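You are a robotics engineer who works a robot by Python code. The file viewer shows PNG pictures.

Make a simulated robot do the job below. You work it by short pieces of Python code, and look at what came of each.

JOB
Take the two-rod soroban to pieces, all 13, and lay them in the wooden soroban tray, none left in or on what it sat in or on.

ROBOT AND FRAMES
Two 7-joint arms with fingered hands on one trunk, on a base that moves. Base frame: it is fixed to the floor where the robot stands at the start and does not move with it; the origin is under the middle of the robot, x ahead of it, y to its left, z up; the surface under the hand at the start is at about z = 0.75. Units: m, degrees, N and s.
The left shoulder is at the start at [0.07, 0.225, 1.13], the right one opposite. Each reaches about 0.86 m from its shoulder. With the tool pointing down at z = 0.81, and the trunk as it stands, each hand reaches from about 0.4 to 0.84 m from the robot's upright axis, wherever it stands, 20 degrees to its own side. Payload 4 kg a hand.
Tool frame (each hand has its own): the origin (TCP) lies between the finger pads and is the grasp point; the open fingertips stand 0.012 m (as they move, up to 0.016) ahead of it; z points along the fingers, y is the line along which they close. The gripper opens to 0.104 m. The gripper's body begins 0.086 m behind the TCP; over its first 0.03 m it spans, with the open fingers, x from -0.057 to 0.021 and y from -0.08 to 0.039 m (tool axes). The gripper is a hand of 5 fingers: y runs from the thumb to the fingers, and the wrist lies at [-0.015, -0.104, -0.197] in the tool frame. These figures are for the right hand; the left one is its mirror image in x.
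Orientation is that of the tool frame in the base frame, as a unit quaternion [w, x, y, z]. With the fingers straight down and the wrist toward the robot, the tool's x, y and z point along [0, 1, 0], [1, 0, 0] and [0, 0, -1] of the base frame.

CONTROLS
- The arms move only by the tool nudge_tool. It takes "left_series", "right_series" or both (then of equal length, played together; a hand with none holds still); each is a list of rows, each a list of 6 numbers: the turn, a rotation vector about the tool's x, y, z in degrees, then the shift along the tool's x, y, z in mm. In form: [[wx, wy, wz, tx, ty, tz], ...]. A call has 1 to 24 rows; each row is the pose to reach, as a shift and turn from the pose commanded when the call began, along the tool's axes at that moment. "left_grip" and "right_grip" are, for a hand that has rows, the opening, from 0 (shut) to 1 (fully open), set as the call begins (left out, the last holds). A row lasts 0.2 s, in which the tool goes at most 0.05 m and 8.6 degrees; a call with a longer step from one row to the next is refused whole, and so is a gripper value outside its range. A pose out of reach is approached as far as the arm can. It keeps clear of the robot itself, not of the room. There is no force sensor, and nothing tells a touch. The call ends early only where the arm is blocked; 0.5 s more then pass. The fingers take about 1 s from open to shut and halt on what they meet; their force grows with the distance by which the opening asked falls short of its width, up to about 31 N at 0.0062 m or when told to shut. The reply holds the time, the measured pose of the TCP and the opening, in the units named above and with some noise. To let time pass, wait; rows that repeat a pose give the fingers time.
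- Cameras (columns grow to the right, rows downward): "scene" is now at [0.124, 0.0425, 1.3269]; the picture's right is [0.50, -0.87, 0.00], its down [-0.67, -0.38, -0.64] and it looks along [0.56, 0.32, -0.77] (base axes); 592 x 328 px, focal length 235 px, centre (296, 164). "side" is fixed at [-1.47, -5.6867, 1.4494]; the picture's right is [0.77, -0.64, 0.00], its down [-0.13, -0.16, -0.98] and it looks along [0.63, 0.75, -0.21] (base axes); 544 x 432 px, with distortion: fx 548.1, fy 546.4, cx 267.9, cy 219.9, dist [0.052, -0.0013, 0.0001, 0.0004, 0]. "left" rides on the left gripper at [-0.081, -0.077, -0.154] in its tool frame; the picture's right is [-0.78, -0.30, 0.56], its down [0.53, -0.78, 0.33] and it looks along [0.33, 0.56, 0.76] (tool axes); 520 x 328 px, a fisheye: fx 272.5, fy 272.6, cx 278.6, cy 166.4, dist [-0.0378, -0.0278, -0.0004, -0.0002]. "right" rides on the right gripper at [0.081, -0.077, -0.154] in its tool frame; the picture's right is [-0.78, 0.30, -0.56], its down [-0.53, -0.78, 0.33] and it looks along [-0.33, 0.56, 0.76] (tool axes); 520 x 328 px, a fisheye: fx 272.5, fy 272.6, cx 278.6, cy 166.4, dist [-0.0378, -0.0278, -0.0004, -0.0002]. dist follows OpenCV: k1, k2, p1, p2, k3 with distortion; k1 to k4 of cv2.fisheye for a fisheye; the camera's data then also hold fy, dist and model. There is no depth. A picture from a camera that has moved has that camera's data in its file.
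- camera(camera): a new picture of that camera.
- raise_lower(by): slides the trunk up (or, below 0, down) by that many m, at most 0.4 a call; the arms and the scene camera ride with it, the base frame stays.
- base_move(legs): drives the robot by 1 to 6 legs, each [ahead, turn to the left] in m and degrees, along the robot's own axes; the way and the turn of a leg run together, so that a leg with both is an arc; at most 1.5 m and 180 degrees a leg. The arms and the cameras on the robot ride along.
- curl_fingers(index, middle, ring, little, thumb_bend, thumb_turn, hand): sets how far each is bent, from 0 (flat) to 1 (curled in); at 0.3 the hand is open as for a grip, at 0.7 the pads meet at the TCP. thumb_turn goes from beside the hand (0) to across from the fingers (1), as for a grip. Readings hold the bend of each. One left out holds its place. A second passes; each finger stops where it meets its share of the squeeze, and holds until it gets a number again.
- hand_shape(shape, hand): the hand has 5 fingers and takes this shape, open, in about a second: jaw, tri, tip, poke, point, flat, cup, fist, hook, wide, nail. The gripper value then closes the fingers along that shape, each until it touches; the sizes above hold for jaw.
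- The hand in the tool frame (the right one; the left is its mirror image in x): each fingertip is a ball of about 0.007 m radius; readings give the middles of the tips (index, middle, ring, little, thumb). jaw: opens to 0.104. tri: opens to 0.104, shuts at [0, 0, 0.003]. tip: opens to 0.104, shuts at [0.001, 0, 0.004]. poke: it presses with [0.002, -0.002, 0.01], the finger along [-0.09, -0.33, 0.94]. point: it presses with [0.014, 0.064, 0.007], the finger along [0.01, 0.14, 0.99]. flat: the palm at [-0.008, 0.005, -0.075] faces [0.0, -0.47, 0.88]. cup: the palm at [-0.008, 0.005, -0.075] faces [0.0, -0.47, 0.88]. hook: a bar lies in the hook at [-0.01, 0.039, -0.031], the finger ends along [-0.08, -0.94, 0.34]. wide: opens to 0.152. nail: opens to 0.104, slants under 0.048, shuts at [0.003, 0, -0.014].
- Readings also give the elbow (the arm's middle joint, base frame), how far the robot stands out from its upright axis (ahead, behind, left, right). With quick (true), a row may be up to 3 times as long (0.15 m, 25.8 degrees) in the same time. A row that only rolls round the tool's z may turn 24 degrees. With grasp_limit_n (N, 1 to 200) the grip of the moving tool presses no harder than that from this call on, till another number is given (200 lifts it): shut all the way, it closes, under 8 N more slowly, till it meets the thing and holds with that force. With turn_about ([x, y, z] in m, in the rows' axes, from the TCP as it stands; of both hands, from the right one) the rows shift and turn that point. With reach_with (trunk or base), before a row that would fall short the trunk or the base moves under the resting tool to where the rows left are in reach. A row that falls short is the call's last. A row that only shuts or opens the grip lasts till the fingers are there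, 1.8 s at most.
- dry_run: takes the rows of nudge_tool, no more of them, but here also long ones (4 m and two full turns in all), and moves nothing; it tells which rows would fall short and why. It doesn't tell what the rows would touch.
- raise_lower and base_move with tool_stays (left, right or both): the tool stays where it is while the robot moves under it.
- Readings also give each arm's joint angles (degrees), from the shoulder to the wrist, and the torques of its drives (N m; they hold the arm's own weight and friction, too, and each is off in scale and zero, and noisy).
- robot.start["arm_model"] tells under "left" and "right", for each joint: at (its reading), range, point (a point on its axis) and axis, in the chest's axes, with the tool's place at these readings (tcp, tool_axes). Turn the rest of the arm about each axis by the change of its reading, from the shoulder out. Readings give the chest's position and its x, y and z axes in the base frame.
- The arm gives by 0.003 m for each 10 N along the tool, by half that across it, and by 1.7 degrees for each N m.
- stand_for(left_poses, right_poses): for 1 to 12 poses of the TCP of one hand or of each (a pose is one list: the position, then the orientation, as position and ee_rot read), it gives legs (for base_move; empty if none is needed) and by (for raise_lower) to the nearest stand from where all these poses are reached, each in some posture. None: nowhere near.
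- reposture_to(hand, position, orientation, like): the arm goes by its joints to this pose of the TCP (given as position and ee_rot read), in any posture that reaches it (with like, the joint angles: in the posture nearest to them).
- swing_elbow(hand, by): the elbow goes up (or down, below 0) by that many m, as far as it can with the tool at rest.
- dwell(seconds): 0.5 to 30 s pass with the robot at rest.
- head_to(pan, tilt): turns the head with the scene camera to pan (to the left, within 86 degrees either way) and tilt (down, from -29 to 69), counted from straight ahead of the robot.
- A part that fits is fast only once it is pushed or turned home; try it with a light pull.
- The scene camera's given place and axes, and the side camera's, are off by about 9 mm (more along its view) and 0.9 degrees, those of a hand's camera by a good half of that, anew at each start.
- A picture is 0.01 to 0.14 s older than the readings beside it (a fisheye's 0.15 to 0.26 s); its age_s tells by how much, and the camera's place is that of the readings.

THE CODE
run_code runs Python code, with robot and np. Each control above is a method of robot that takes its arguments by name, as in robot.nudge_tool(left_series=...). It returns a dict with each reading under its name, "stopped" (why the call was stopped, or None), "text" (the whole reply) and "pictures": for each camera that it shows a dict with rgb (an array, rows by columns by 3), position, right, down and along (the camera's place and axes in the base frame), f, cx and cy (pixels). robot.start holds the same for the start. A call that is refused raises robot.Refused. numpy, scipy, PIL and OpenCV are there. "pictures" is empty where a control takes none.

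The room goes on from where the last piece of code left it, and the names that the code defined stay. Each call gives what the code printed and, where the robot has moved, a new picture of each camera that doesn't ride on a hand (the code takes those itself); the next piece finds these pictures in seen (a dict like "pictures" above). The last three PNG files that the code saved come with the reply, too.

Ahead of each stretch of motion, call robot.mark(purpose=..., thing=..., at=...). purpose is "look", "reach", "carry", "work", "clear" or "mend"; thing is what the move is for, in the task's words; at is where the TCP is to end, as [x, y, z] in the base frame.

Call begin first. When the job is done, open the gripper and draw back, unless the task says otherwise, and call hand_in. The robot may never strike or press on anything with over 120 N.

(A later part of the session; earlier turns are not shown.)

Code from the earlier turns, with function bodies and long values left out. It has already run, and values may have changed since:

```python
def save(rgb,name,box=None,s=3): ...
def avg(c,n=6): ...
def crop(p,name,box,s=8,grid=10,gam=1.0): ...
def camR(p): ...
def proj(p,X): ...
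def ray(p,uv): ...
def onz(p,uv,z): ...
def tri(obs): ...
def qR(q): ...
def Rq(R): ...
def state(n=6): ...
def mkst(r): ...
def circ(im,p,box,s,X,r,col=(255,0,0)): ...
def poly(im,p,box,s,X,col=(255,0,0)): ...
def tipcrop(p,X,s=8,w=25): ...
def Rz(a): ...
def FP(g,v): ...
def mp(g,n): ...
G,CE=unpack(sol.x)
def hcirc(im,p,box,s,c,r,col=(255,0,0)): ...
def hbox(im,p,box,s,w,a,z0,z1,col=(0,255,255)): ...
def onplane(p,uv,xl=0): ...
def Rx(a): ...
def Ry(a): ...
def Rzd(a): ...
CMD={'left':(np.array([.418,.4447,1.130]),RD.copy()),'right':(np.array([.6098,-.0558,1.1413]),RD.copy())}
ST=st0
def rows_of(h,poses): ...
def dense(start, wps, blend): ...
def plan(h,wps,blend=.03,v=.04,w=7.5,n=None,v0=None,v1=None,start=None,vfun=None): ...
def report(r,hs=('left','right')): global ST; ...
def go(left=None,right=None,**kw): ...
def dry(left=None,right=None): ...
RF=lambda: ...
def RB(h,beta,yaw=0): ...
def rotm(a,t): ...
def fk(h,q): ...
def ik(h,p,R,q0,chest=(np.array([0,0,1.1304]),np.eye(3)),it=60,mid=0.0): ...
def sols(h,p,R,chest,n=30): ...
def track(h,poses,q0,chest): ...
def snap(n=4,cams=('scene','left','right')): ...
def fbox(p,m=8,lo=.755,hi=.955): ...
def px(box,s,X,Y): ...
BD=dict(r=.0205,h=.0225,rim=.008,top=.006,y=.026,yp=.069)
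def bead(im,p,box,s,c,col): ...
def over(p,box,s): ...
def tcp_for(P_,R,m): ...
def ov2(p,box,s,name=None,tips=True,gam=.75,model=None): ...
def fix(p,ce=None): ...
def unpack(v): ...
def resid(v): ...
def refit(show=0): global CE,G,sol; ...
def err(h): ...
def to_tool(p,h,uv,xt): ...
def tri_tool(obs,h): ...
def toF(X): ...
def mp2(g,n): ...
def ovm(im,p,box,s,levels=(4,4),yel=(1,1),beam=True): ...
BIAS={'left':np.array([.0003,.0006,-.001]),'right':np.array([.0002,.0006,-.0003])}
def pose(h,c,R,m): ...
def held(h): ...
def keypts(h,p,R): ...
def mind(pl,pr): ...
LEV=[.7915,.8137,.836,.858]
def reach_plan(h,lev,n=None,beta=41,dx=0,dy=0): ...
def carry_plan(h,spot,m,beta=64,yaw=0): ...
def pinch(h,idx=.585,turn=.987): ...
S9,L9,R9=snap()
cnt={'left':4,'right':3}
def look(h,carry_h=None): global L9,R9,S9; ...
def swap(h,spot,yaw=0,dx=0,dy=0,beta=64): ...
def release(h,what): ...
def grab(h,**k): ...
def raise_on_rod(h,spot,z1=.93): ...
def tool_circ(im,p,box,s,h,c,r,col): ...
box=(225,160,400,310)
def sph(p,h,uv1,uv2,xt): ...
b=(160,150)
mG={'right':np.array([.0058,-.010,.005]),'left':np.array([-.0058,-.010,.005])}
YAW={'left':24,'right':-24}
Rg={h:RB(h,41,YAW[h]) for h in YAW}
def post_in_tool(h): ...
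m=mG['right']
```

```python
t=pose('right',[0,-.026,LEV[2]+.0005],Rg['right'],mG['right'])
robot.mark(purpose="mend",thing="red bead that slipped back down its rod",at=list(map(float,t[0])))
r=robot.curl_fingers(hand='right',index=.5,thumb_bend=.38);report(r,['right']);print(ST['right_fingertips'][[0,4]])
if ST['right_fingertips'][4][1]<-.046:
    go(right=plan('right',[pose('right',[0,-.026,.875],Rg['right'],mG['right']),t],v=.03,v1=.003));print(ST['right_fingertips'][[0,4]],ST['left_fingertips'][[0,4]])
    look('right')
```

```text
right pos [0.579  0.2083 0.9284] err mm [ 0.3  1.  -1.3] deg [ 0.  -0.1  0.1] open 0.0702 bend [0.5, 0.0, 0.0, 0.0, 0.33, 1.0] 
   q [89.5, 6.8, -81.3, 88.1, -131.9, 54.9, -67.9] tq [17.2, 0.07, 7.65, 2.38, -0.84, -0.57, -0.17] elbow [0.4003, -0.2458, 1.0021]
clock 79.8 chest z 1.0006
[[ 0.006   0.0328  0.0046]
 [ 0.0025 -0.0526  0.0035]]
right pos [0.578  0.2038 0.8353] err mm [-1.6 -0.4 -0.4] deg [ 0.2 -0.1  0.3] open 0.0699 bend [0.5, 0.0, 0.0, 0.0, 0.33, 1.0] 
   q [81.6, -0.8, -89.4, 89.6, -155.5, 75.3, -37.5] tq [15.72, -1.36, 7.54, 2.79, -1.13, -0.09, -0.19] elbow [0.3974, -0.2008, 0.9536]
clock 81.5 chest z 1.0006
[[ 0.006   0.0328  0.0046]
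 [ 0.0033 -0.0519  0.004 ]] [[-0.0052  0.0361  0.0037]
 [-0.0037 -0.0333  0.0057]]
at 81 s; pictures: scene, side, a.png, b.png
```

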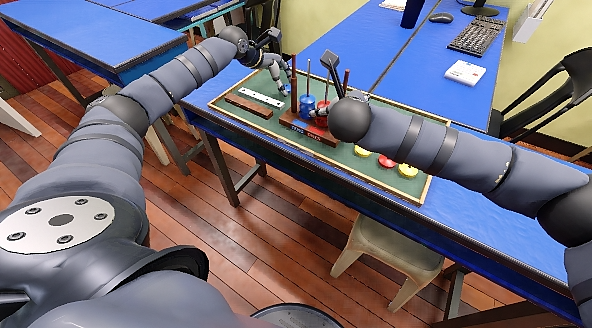

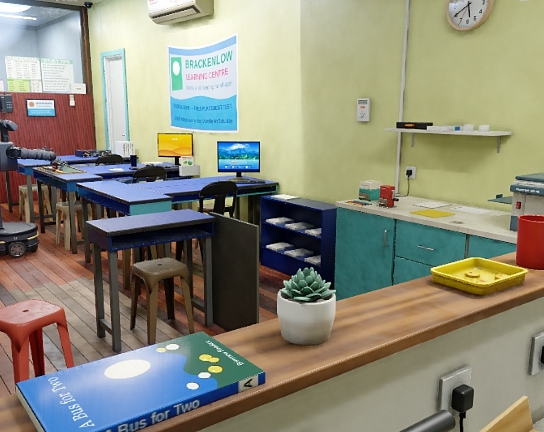

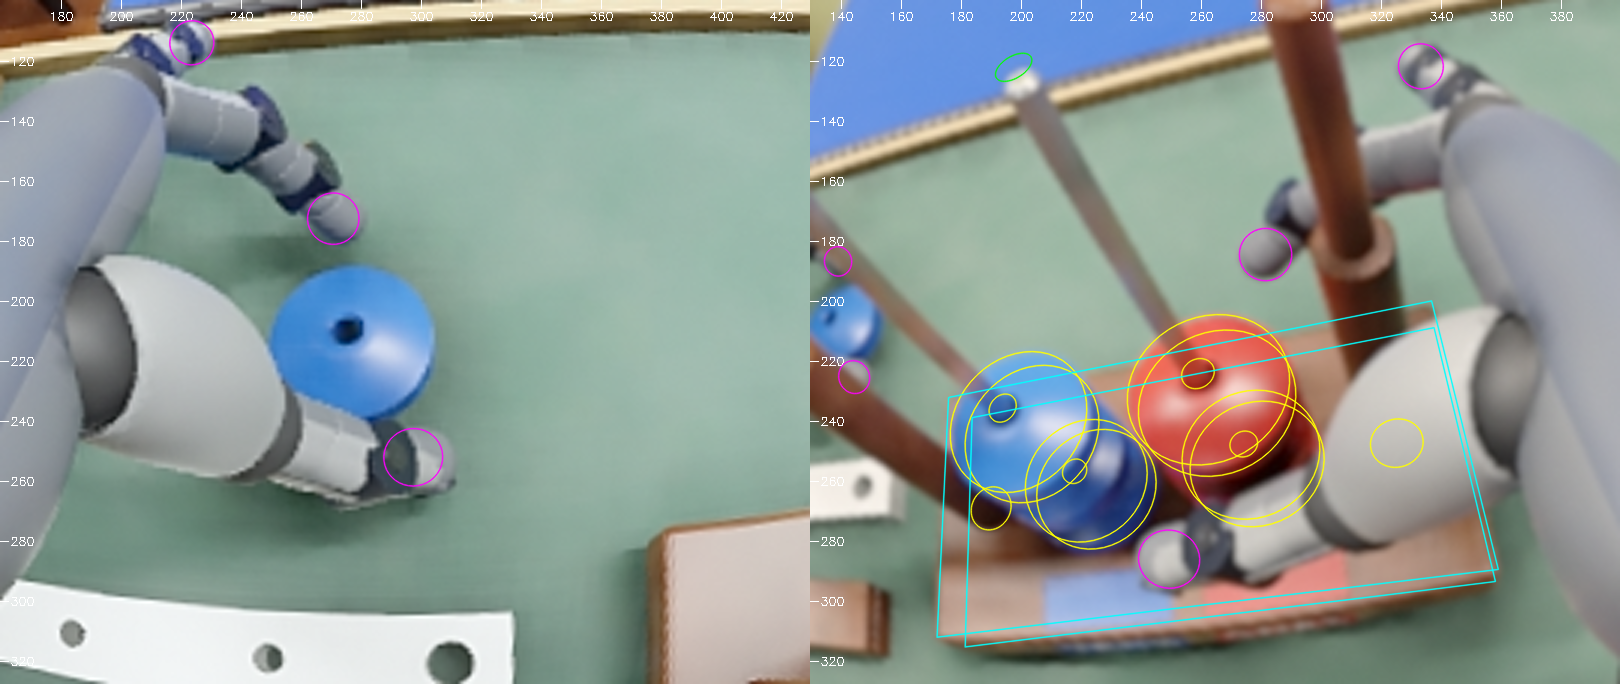

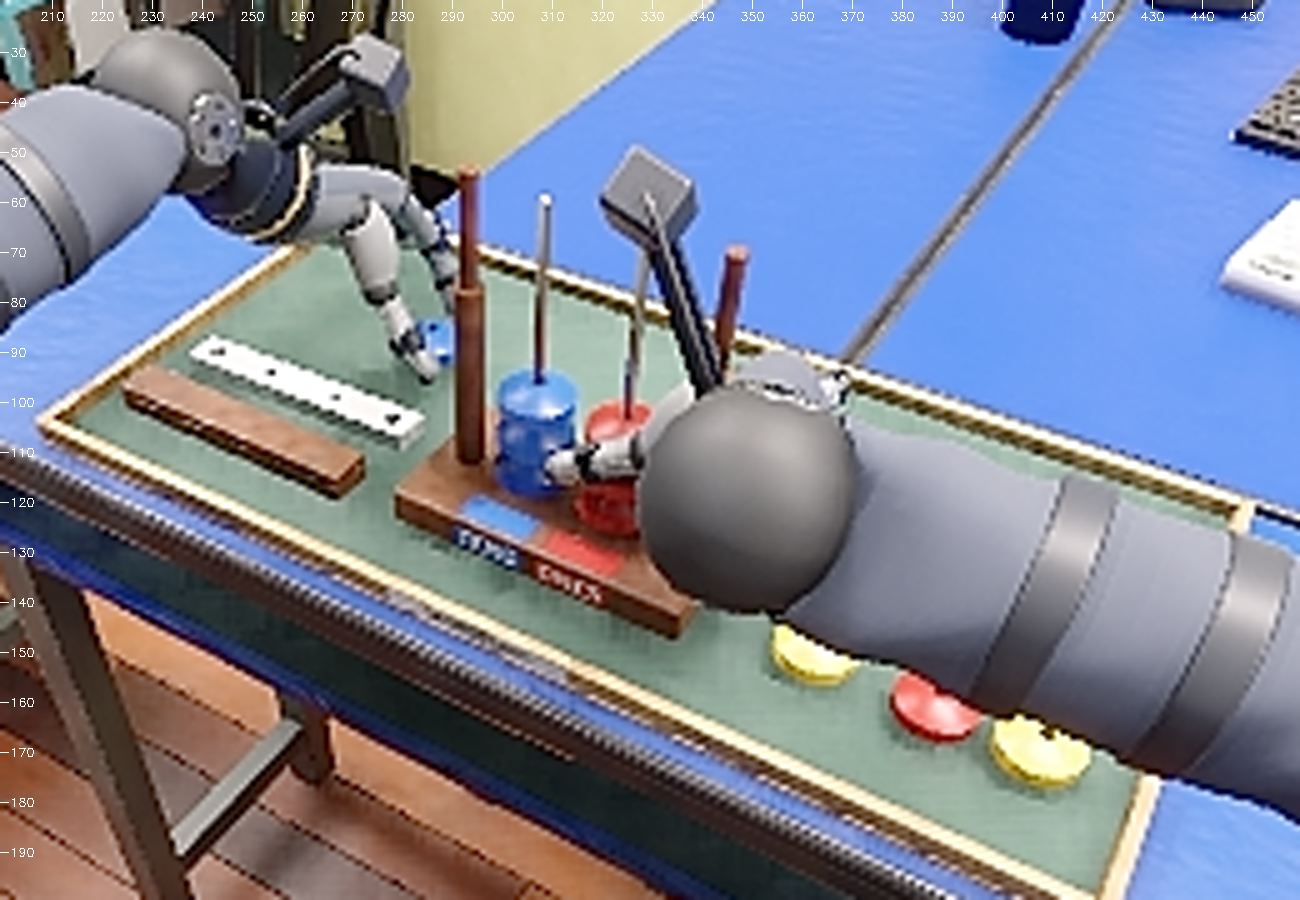

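```python
grab('right',idx=.625,turn=.982)
robot.mark(purpose="clear",thing="blue bead",at=list(map(float,CMD['left'][0]+[0,0,.05])))
r=robot.curl_fingers(hand='left',index=.47,thumb_bend=.3);report(r);print(ST['left_fingertips'][[0,4]],ST['right_fingertips'][[0,4]])
f=ST['right_fingertips']
if .035<ST['right_opening']<.0385 and abs(f[0][0]-f[4][0])<.005: raise_on_rod('right',(.085,-.26))
look('right')
```

```text
right pos [0.5786 0.2042 0.8358] err mm [-1.   0.   0.1] deg [0.3 0.1 0.2] open 0.0368 bend [0.62, 0.0, 0.0, 0.0, 0.01, 1.0] 
   q [81.6, -0.9, -89.3, 89.5, -155.5, 75.2, -37.6] tq [15.45, -0.08, 6.91, 1.94, -1.09, 0.65, -0.22] elbow [0.3974, -0.2008, 0.9536]
clock 82.8 chest z 1.0006
[[ 0.006   0.0175  0.0044]
 [-0.0019 -0.0352  0.0048]] [[ 0.0239 -0.038   0.8374]
 [-0.0263 -0.0212  0.8313]]
left pos [0.6806 0.398  0.7767] err mm [0.6 1.  0.6] deg [-0.1  0.2 -0.1] open 0.0817 bend [0.47, 0.0, 0.0, 0.0, 0.31, 0.96] 
   q [60.8, 56.9, -52.2, 72.3, 75.0, -53.1, 33.8] tq [15.54, 5.73, 6.04, 2.66, -0.01, 0.83, -0.16] elbow [0.2469, 0.4923, 0.9172]
right pos [0.579  0.2044 0.8357] err mm [-0.6  0.2 -0. ] deg [0.2 0.  0.2] open 0.0369 bend [0.63, 0.0, 0.0, 0.0, 0.01, 1.0] 
   q [81.6, -1.0, -89.3, 89.4, -155.5, 75.2, -37.5] tq [15.11, 0.38, 6.41, 3.08, -0.89, 0.67, -0.33] elbow [0.3974, -0.2008, 0.9536]
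clock 83.7 chest z 1.0006
[[-0.0063  0.0365  0.0037]
 [-0.0023 -0.0601  0.002 ]] [[ 0.0069  0.0159  0.0035]
 [-0.0019 -0.0352  0.0048]]
at 84 s; pictures: scene, side, a.png, b.png
```

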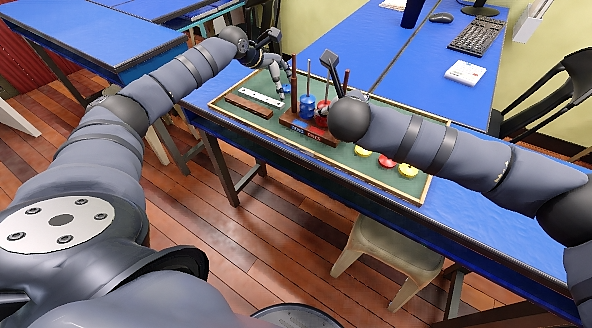

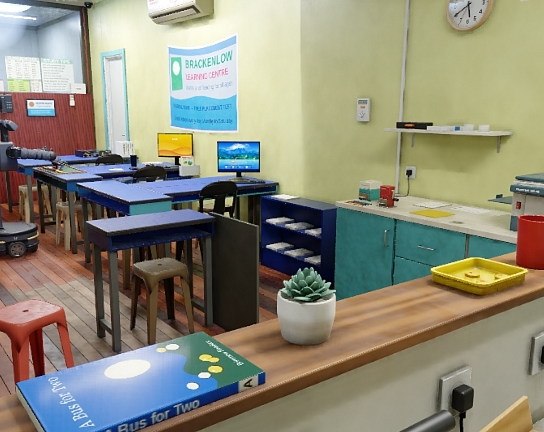

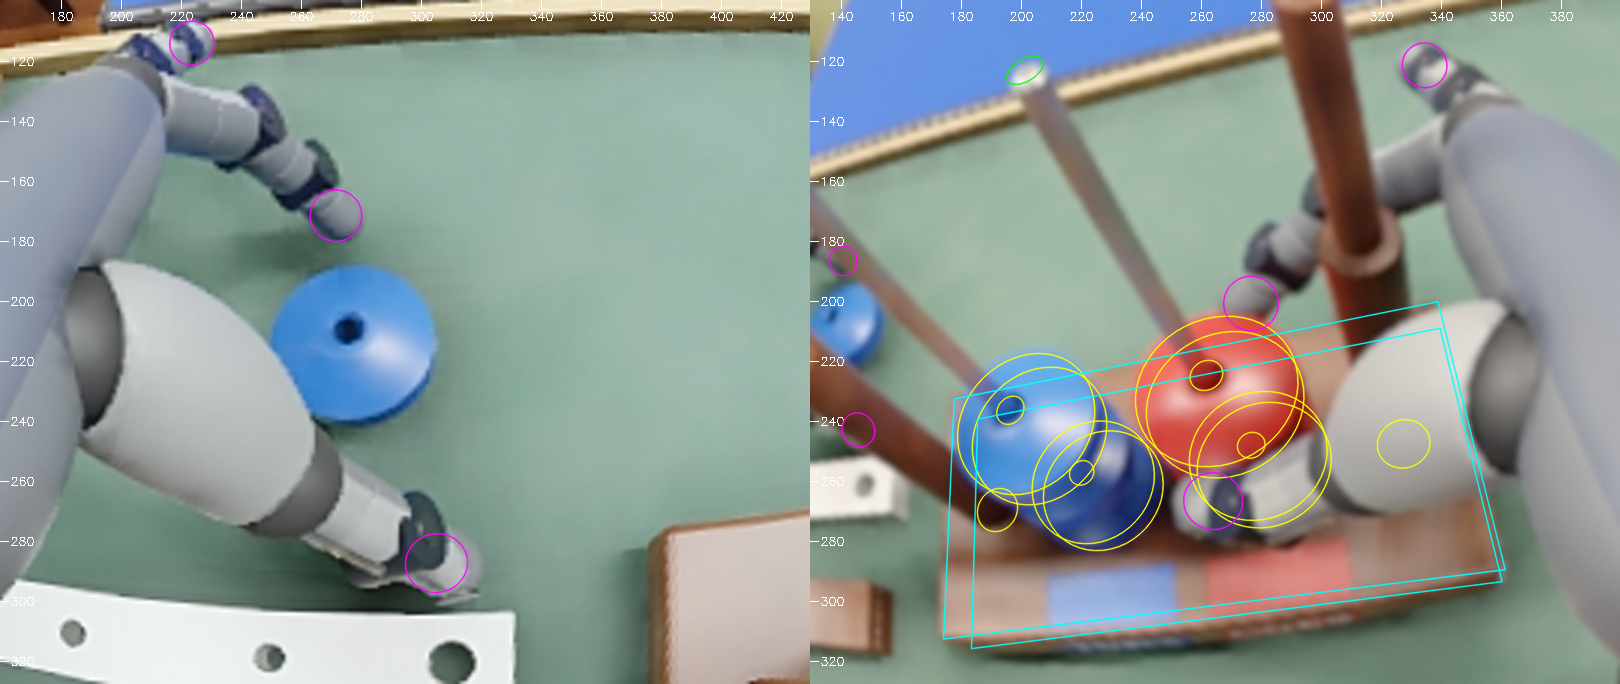

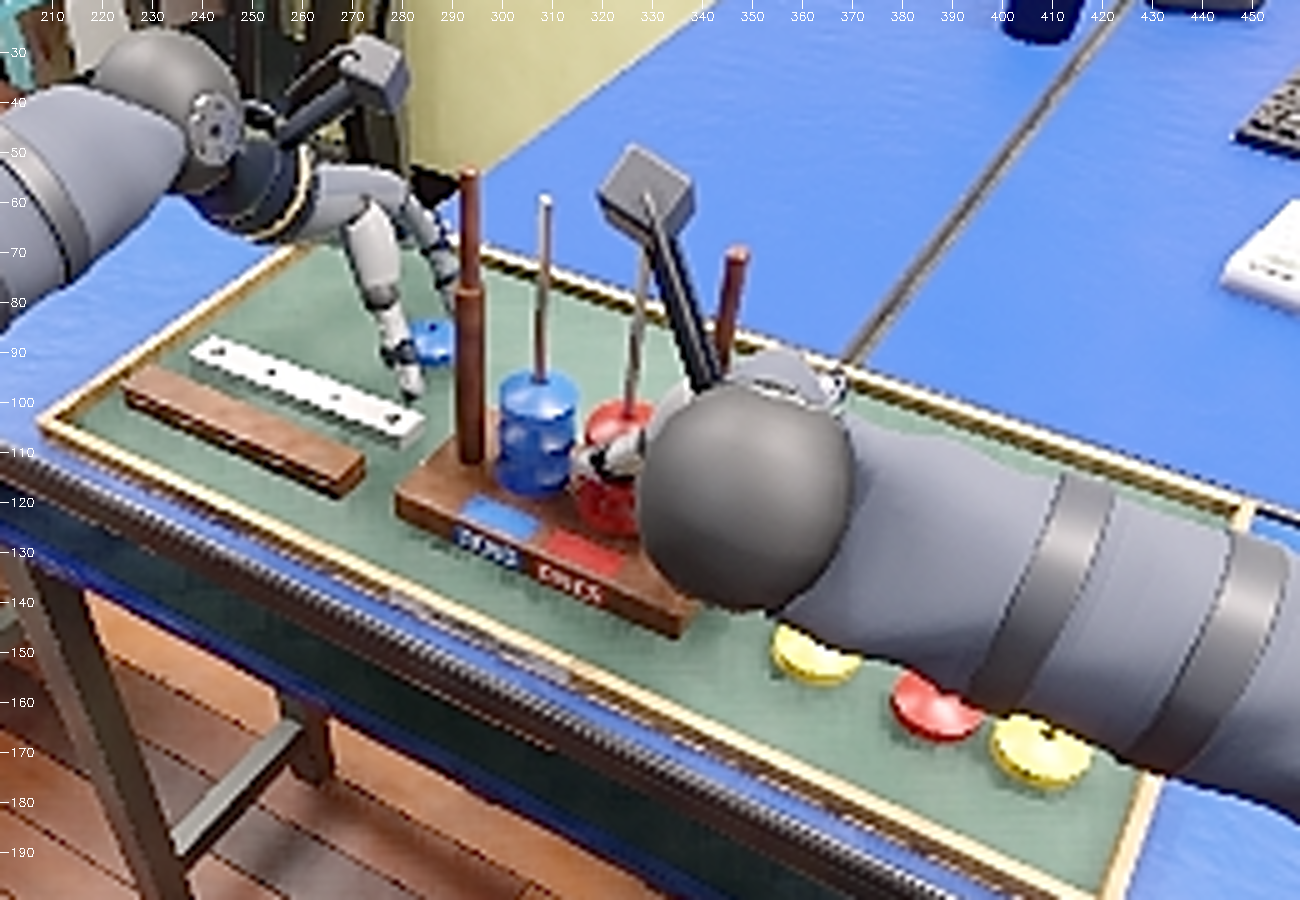

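```python
raise_on_rod('right',(.085,-.26))
look('right')
```

```text
right pos [0.5784 0.2052 0.9289] err mm [-1.2  1.  -2.2] deg [ 0.1 -0.1  0.2] open 0.0367 bend [0.63, 0.0, 0.0, 0.0, 0.01, 1.0] 
   q [90.4, -1.5, -82.2, 89.5, -145.6, 79.9, -43.3] tq [17.0, 2.27, 8.09, 2.23, -1.24, 0.4, -0.24] elbow [0.3987, -0.1964, 1.0037]
clock 85.2 chest z 0.9996
[[ 0.0069  0.0159  0.0035]
 [-0.0041 -0.0347  0.0052]] [[ 0.0221 -0.0365  0.9318]
 [-0.0266 -0.0215  0.9224]]
at 85 s; pictures: scene, side, a.png, b.png
```

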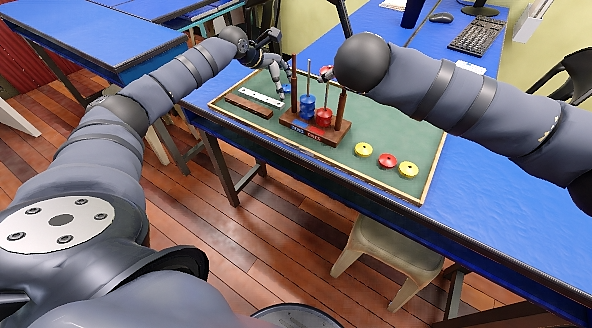

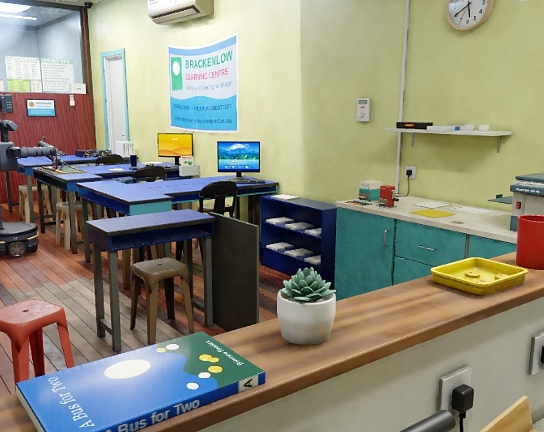

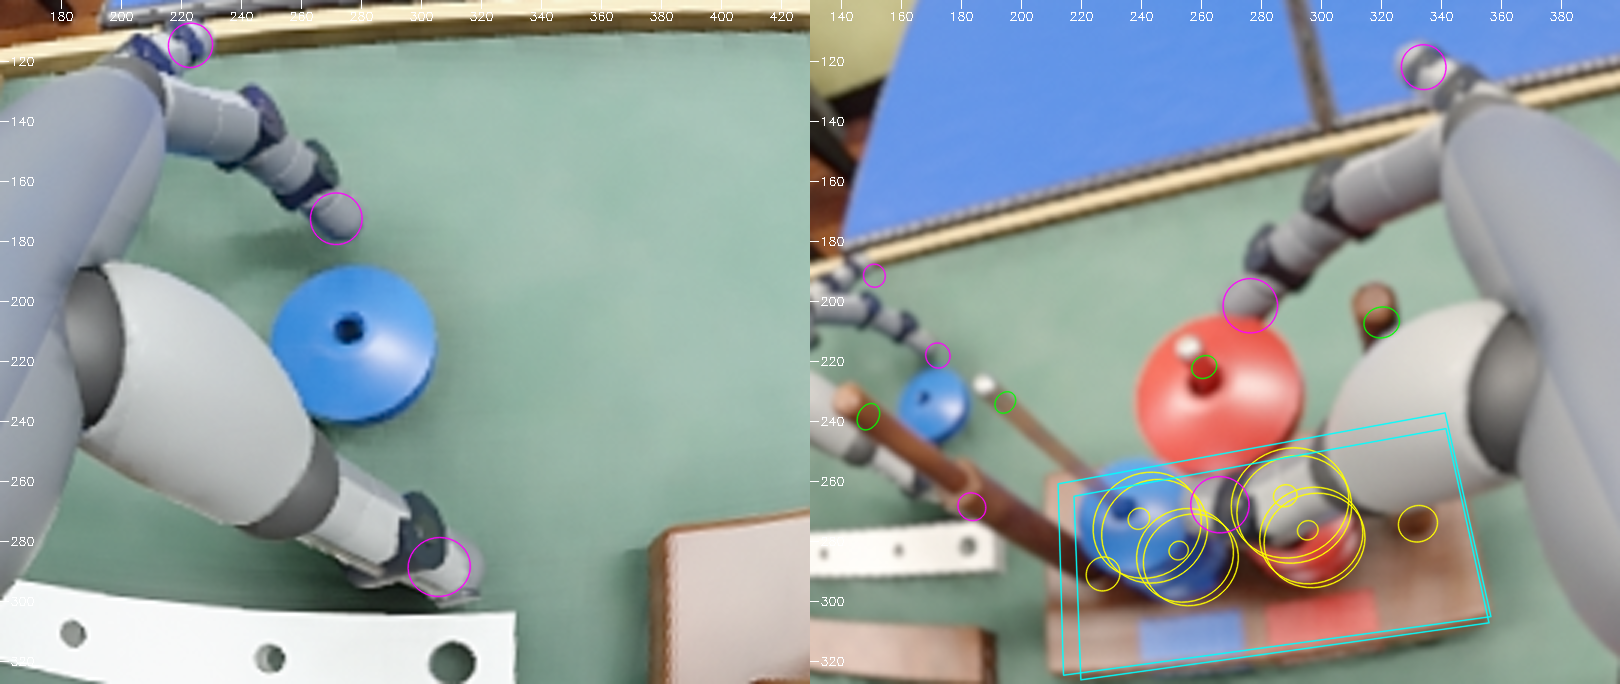

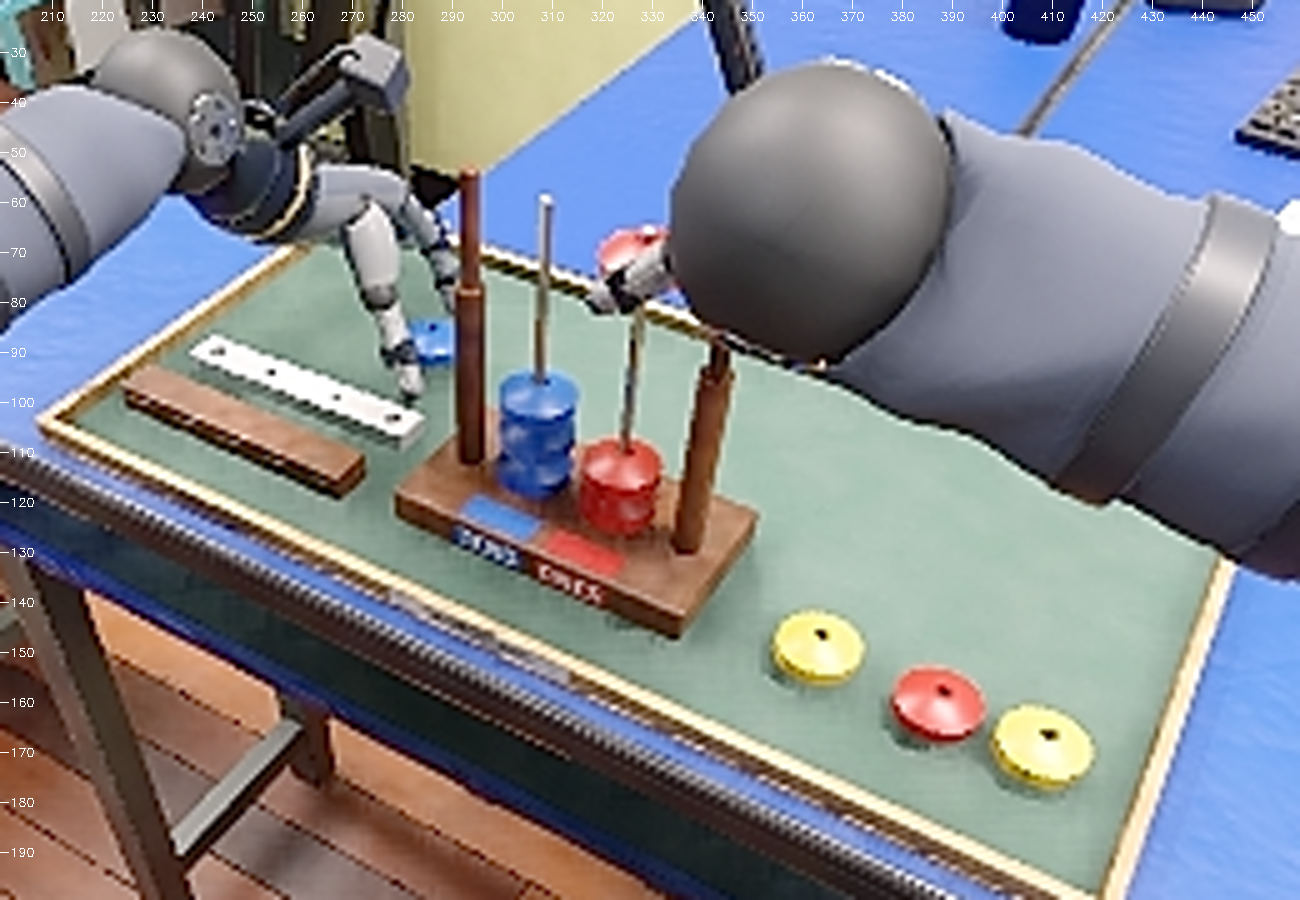

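```python
def hand_balls(h):
    s=np.array([1 if h=='right' else -1,1,1]);f=ST[h+'_fingertips']*s;it,th=f[0],f[4]
    def chain(P):
        o=[]
        for (a,ra),(b,rb) in zip(P[:-1],P[1:]):
            o+=[np.r_[np.array(a)*(1-t)+np.array(b)*t,ra*(1-t)+rb*t] for t in np.linspace(0,1,5)]
        return o
    k=(th[1]+.033)
    B=chain([((.006,-.025,-.089),.0135),((.005,-.0225+.25*k,-.072),.016),((.004,-.024+.4*k,-.057),.0153),((.003,-.029+.55*k,-.043),.0103),((th[0],th[1]-.003,-.012),.009),(th,.007),(th+[0,-.005,.007],.003)])
    B+=chain([((.008,.031,-.077),.011),((.006,.030+.5*it[1],-.03),.009),((.006,it[1]+.008,-.008),.008),(it,.007)])
    for i,kn in ((1,(-.011,.032,-.076)),(2,(-.03,.03,-.079)),(3,(-.047,.022,-.086))): B+=chain([(kn,.01),(f[i],.007)])
    for x in (.009,-.01,-.028,-.045): B+=chain([((x,.022,-.082),.012),((x,0,-.091),.012),((x,-.04,-.112),.014)])
    B+=[np.r_[.081,-.077,-.154,.026],np.r_[-.015,-.104,-.197,.05]]+chain([((.081,-.077,-.16),.008),((.015,-.07,-.15),.01)])
    B=np.array(B);B[:,:3]*=s;return B
def clear(h,poses,skip_own=True):
    B=hand_balls(h);prev=CMD[h];out=[]
    cyl=[(sy*BD['yp'],.008,.888) for sy in (1,-1)]+[(sy*BD['yp'],.0045,.948) for sy in (1,-1)]+[(sy*BD['y'],.003,.945) for sy in (1,-1)]
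    cyl+=[(sy*BD['y'],.0205,LEV[cnt[k]-1]+.008) for sy,k in ((1,'left'),(-1,'right')) if cnt[k]>0 and not(skip_own and k==h)]
    for p,R in poses:
        d=1
        for t in (.33,.66,1):
            X=toF((prev[0]+B[:,:3]@prev[1].T)*(1-t)+(p+B[:,:3]@R.T)*t+BIAS[h])
            for y,r,zt in cyl: d=min(d,(np.hypot(np.maximum(np.hypot(X[:,0],X[:,1]-y)-r,0),np.maximum(X[:,2]-zt,0))-B[:,3]).min())
        out.append(d);prev=(p,R)
    return np.round(np.array(out)*1000).astype(int)
def reach_plan(h,lev,n=None,dx=0,dy=0):
    sg=1 if h=='left' else -1;m=mG[h];p0,R_=CMD[h];c0=toF(p0+BIAS[h]+R_@m);Rb=Rg[h]
    z=LEV[lev]+(.0012 if lev==0 else .0005);a=np.radians(YAW[h]);c=np.array([dx,sg*BD['y']+dy,z]);u=np.array([-sg*np.sin(a),sg*np.cos(a),0])
    pre=c+.09*u;pre[2]=max(z+.045,.85)
    w=[pose(h,[c0[0],c0[1],c0[2]+.055],R_,m),pose(h,pre,Rb,m),pose(h,c,Rb,m)]
    return plan(h,w,blend=[.03,.03],v=.04,v0=.008,v1=.003,n=n)
def swap(h,spot,yaw=0,dx=0,dy=0,beta=64,run=True):
    o='left' if h=='right' else 'right';col={'left':'blue','right':'red'}
    m=held(h);P_={h:carry_plan(h,spot,m,beta,yaw)};ok=True
    c=clear(h,P_[h]);print('carry clearance',c);ok&=c.min()>=3
    if cnt[o]>0:
        rp=reach_plan(o,cnt[o]-1,dx=dx,dy=dy);P_[o]=[CMD[o]]*max(1,len(P_[h])-len(rp)-1)+rp
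        c=clear(o,rp);md=mind(P_['left'],P_['right']);print('reach clearance',c,'\n',md);ok&=c.min()>=3 and md.min()>.11
    r=dry(**P_)
    if 'every row' not in r['text'] or not ok or not run: print('NOT RUN');return
    robot.mark(purpose="carry",thing=col[h]+" bead to the soroban tray"+(", the other hand reaching for a "+col[o]+" bead" if cnt[o] else ""),at=list(map(float,P_[h][-1][0])))
    go(**P_);cnt[h]-=1
    print(ST[h+'_fingertips'][[0,4]],toF(ST[h+'_tips'][[0,4]]),toF(ST[o+'_tips'][[0,4]]));look(o)
swap('right',(.085,-.26),-12)
```

```text
carry clearance [ 16  16  16  23  23  23  51  88 120 142 160 153 148 147 146]
reach clearance [36 40 47 36 37 36 16 14 17 11] 
 [0.16 0.16 0.16 0.18 0.2  0.24 0.28 0.33 0.33 0.34 0.32 0.31 0.29 0.29 0.29]
every row is in reach
left fingertips at the last pose, as now bent (base frame): [[0.621, 0.285, 0.838], [0.675, 0.336, 0.841], [0.661, 0.35, 0.827], [0.632, 0.364, 0.82], [0.529, 0.253, 0.837]]
right fingertips at the last pose, as now bent (base frame): [[0.672, -0.025, 0.775], [0.752, -0.073, 0.788], [0.738, -0.093, 0.783], [0.711, -0.11, 0.786], [0.62, -0.02, 0.77]]
left pos [0.5851 0.279  0.8354] err mm [ 1.6  1.  -1. ] deg [-0.1 -0.1  0.1] open 0.0815 bend [0.47, 0.0, 0.0, 0.0, 0.33, 0.97] 
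   q [49.7, 74.2, -51.3, 110.3, 68.2, -35.3, 76.5] tq [11.18, 7.73, 7.3, 1.79, -0.14, 0.85, -0.32] elbow [0.1571, 0.5374, 0.9374]
right pos [ 0.6545 -0.027   0.7745] err mm [ 0.1  1.3 -1.6] deg [ 0.2 -0.2 -0.2] open 0.0364 bend [0.63, 0.0, 0.0, 0.0, 0.01, 1.0] 
   q [83.0, 28.2, -89.5, 90.9, -133.0, 59.8, -81.9] tq [17.25, 1.31, 8.09, 2.97, -0.92, -0.31, -0.1] elbow [0.3669, -0.362, 0.9657]
clock 88.6 chest z 0.9988
[[ 0.0069  0.0159  0.0035]
 [-0.0062 -0.034   0.0047]] [[ 0.1105 -0.2601  0.7744]
 [ 0.0594 -0.2606  0.7675]] [[ 0.0435  0.046   0.8378]
 [-0.0463  0.0101  0.8358]]
at 89 s; pictures: scene, side, a.png, b.png
```

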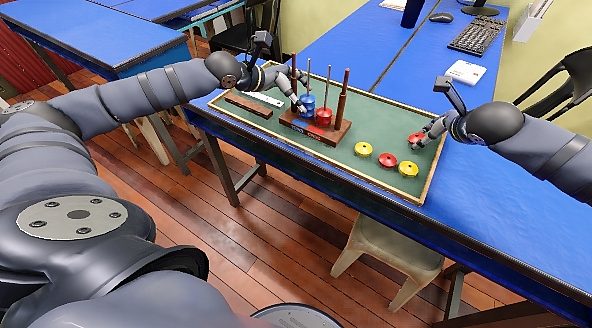

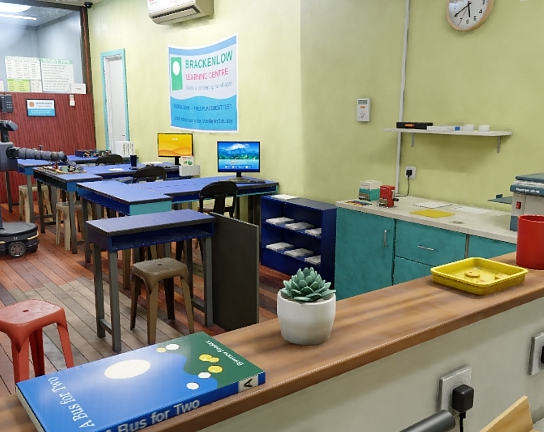

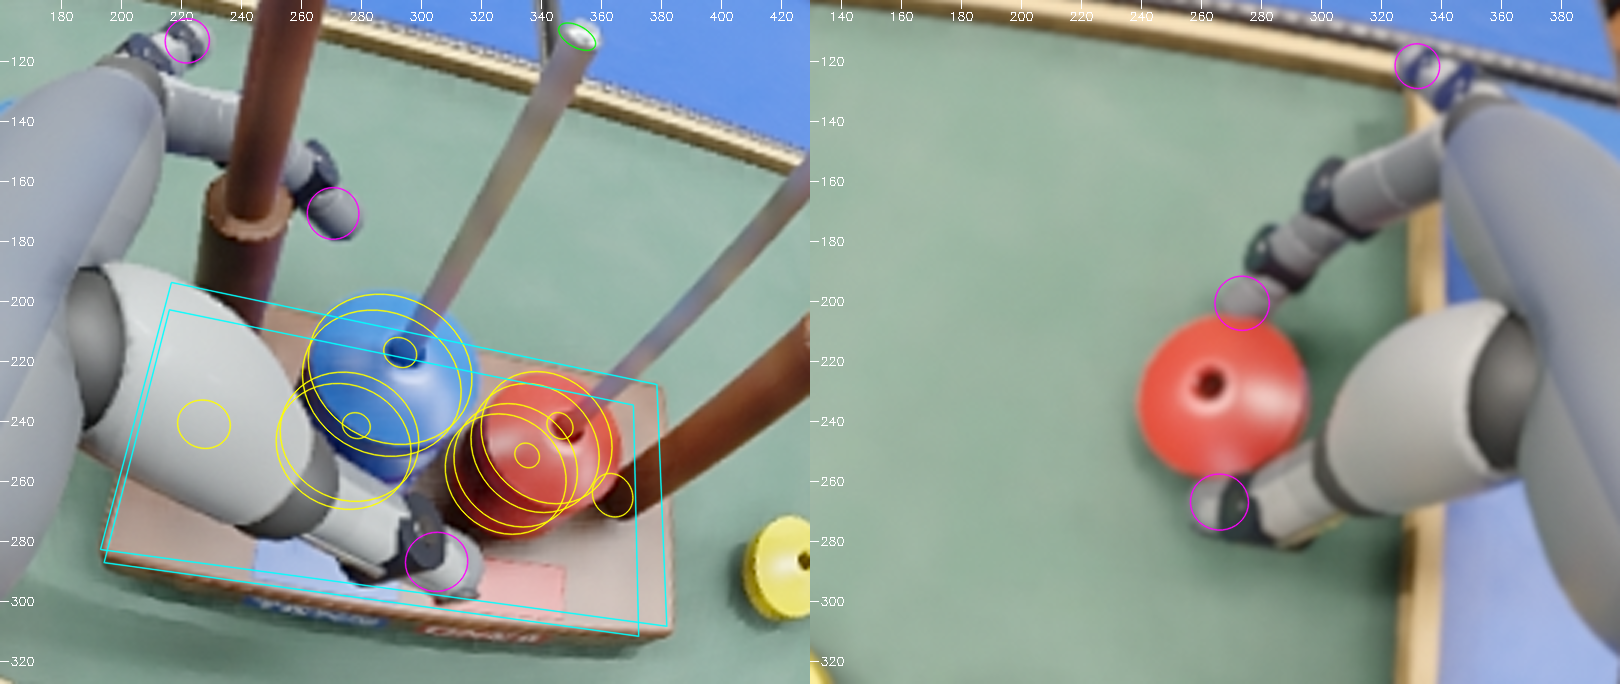

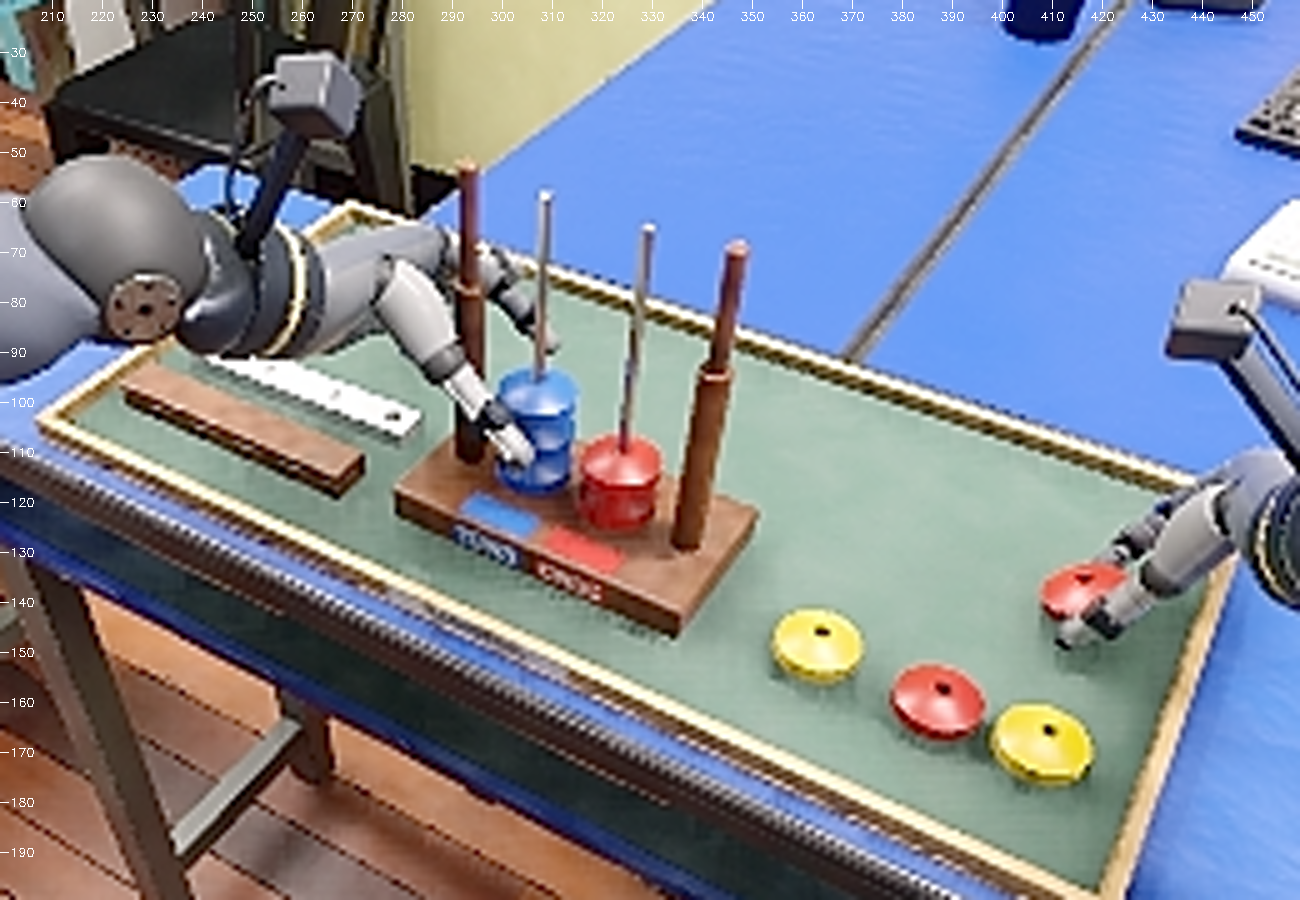

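```python
def release(h,what,tb=.35):
    robot.mark(purpose="clear",thing=what,at=list(map(float,CMD[h][0]+[0,0,.05])))
    r=robot.curl_fingers(hand=h,index=.5,thumb_bend=tb,thumb_turn=.97);report(r,[h]);print(ST[h+'_fingertips'][[0,4]])
def good(h):
    f=ST[h+'_fingertips'];return .035<ST[h+'_opening']<.0385 and abs(f[0][0]-f[4][0])<.009 and abs((f[0][1]+f[4][1])/2+.01)<.003
release('right','red bead');grab('left',idx=.63,turn=.97)
if good('left'): raise_on_rod('left',(.095,.26))
look('left')
```

```text
right pos [ 0.6544 -0.0272  0.7749] err mm [-0.   1.1 -1.2] deg [ 0.2 -0.2 -0.2] open 0.0811 bend [0.5, 0.0, 0.0, 0.0, 0.24, 0.96] 
   q [83.0, 28.2, -89.5, 90.9, -133.0, 59.9, -81.9] tq [17.24, 0.28, 8.0, 2.73, -0.83, -0.28, -0.08] elbow [0.3669, -0.362, 0.9657]
clock 89.7 chest z 0.9988
[[ 0.0067  0.0331  0.0042]
 [ 0.0035 -0.0632  0.0006]]
left pos [0.5852 0.2788 0.8349] err mm [ 1.7  0.8 -1.5] deg [ 0.  -0.2  0.1] open 0.0365 bend [0.64, 0.0, 0.0, 0.0, 0.33, 0.92] 
   q [49.6, 74.4, -51.4, 110.3, 68.3, -35.1, 76.3] tq [11.79, 5.72, 7.11, 1.62, -0.08, 1.16, -0.16] elbow [0.1556, 0.5405, 0.9398]
clock 91.0 chest z 0.9988
[[-0.0063  0.0146  0.0041]
 [-0.0126 -0.0364  0.0066]] [[ 0.0237  0.0366  0.837 ]
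 [-0.0204  0.0103  0.84  ]]
left pos [0.5834 0.2778 0.9287] err mm [-0.1 -0.2  1.3] deg [-0.1 -0.1  0.1] open 0.0345 bend [0.64, 0.0, 0.0, 0.0, 0.05, 1.0] 
   q [59.7, 73.2, -45.5, 110.7, 76.5, -49.4, 74.6] tq [11.27, 6.06, 7.01, 0.55, -0.07, 0.86, -0.33] elbow [0.1689, 0.5362, 0.956]
clock 92.6 chest z 0.9988
[[-0.0053  0.0155  0.0041]
 [-0.0037 -0.035   0.0055]] [[ 0.0225  0.0365  0.93  ]
 [-0.0236  0.0158  0.9279]]
at 93 s; pictures: scene, side, a.png, b.png
```

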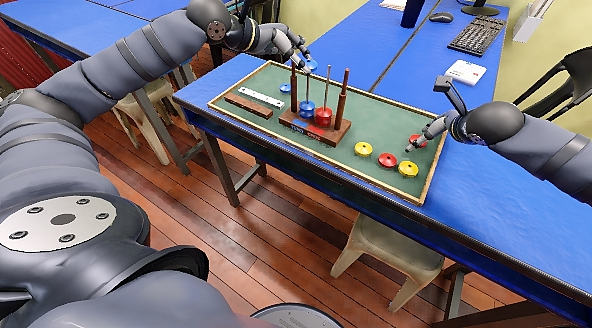

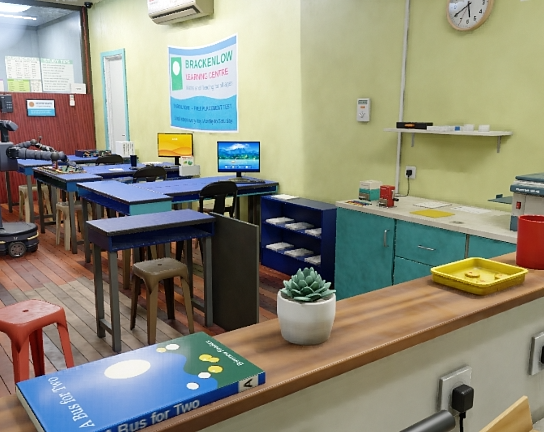

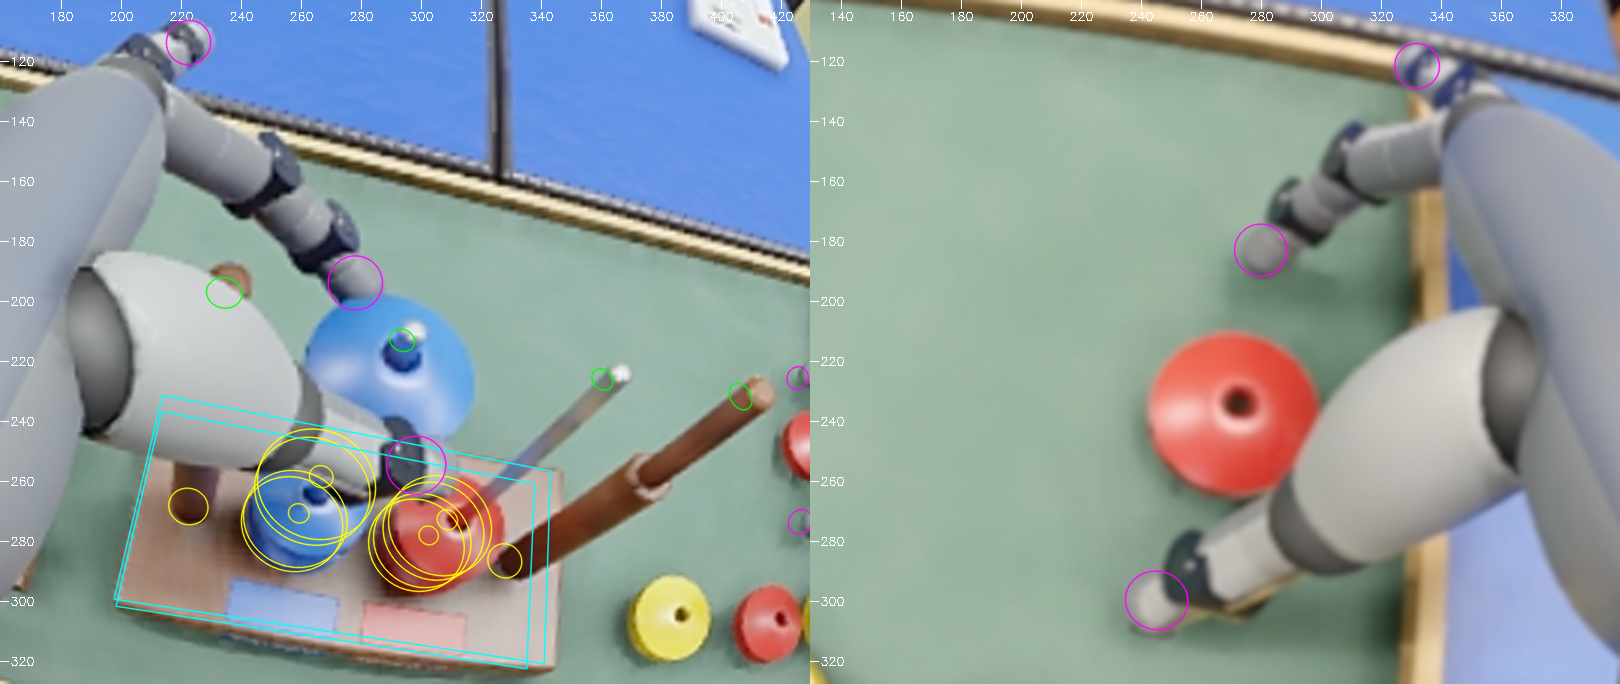

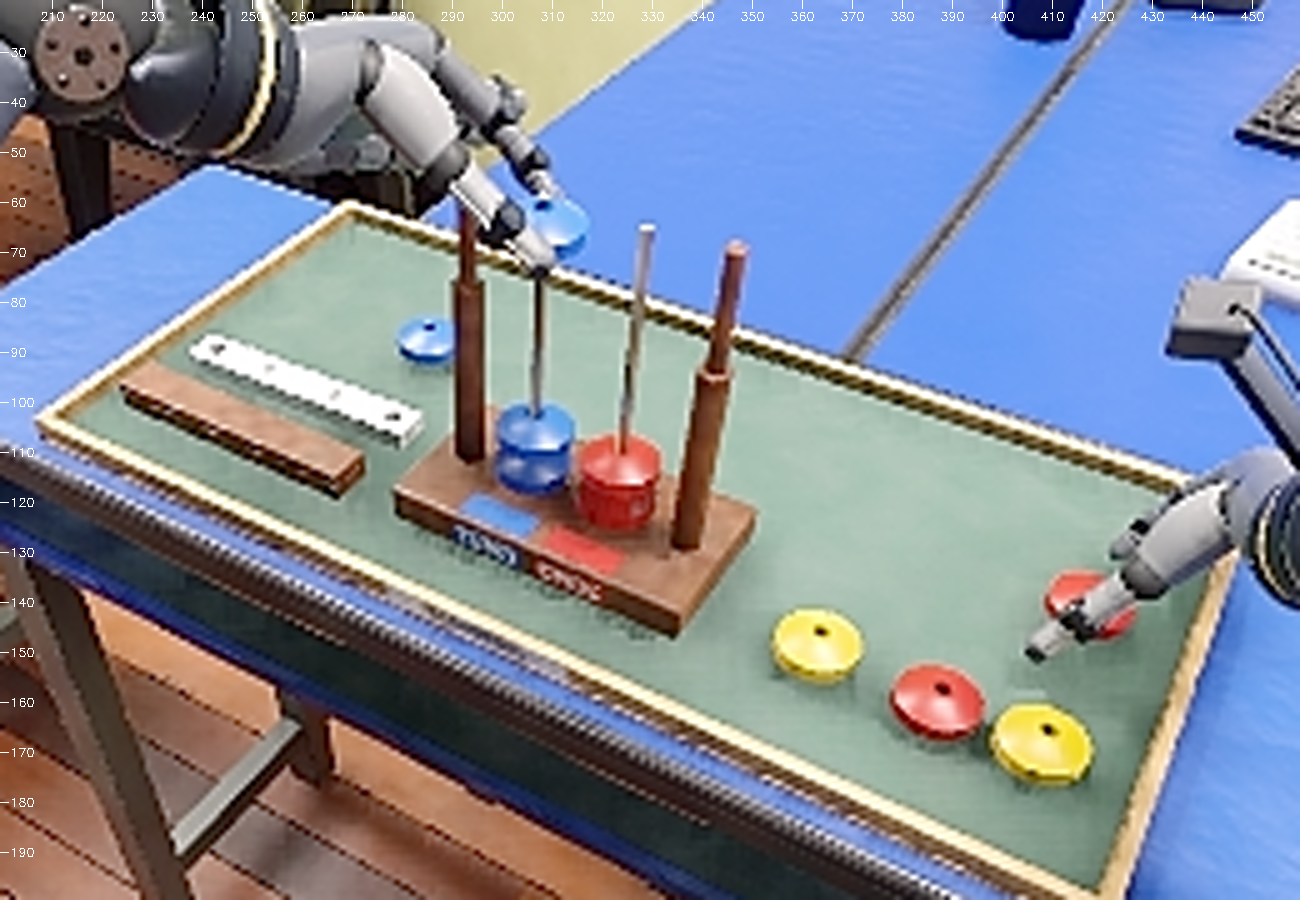

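```python
swap('left',(.097,.262),22)
```

```text
carry clearance [ 15  15  16  25  26  25  48  84 116 139 156 149 144 143 143]
reach clearance [147 148 138 106  81  69  39  13  11  16   8] 
 [0.27 0.27 0.27 0.28 0.31 0.33 0.36 0.37 0.36 0.34 0.33 0.31 0.29 0.29 0.29]
every row is in reach
left fingertips at the last pose, as now bent (base frame): [[0.71, 0.506, 0.774], [0.788, 0.558, 0.788], [0.774, 0.576, 0.783], [0.745, 0.593, 0.785], [0.663, 0.489, 0.772]]
right fingertips at the last pose, as now bent (base frame): [[0.612, 0.196, 0.815], [0.664, 0.137, 0.817], [0.649, 0.124, 0.804], [0.618, 0.114, 0.797], [0.525, 0.236, 0.815]]
left pos [0.6952 0.5078 0.7753] err mm [ 1.3  1.1 -0.5] deg [-0.   0.   0.1] open 0.0345 bend [0.64, 0.0, 0.0, 0.0, 0.04, 1.0] 
   q [65.3, 53.2, -47.3, 47.1, 84.1, -56.0, 9.6] tq [16.96, 5.13, 5.13, 2.79, 0.38, 0.72, -0.29] elbow [0.2678, 0.4783, 0.925]
right pos [0.5801 0.2051 0.8135] err mm [0.5 0.9 0.1] deg [0.1 0.1 0.2] open 0.0813 bend [0.5, 0.0, 0.0, 0.0, 0.25, 0.97] 
   q [80.3, -0.9, -91.5, 88.6, -157.1, 73.6, -36.0] tq [16.34, -0.79, 7.48, 3.54, -1.15, -0.01, -0.12] elbow [0.3937, -0.2002, 0.9451]
clock 96.0 chest z 0.9991
[[-0.0053  0.0155  0.0041]
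 [-0.0037 -0.035   0.0055]] [[0.1216 0.2717 0.7739]
 [0.0745 0.2534 0.772 ]] [[ 0.0397 -0.0431  0.8157]
 [-0.0506 -0.0091  0.8155]]
at 96 s; pictures: scene, side, a.png, b.png
```

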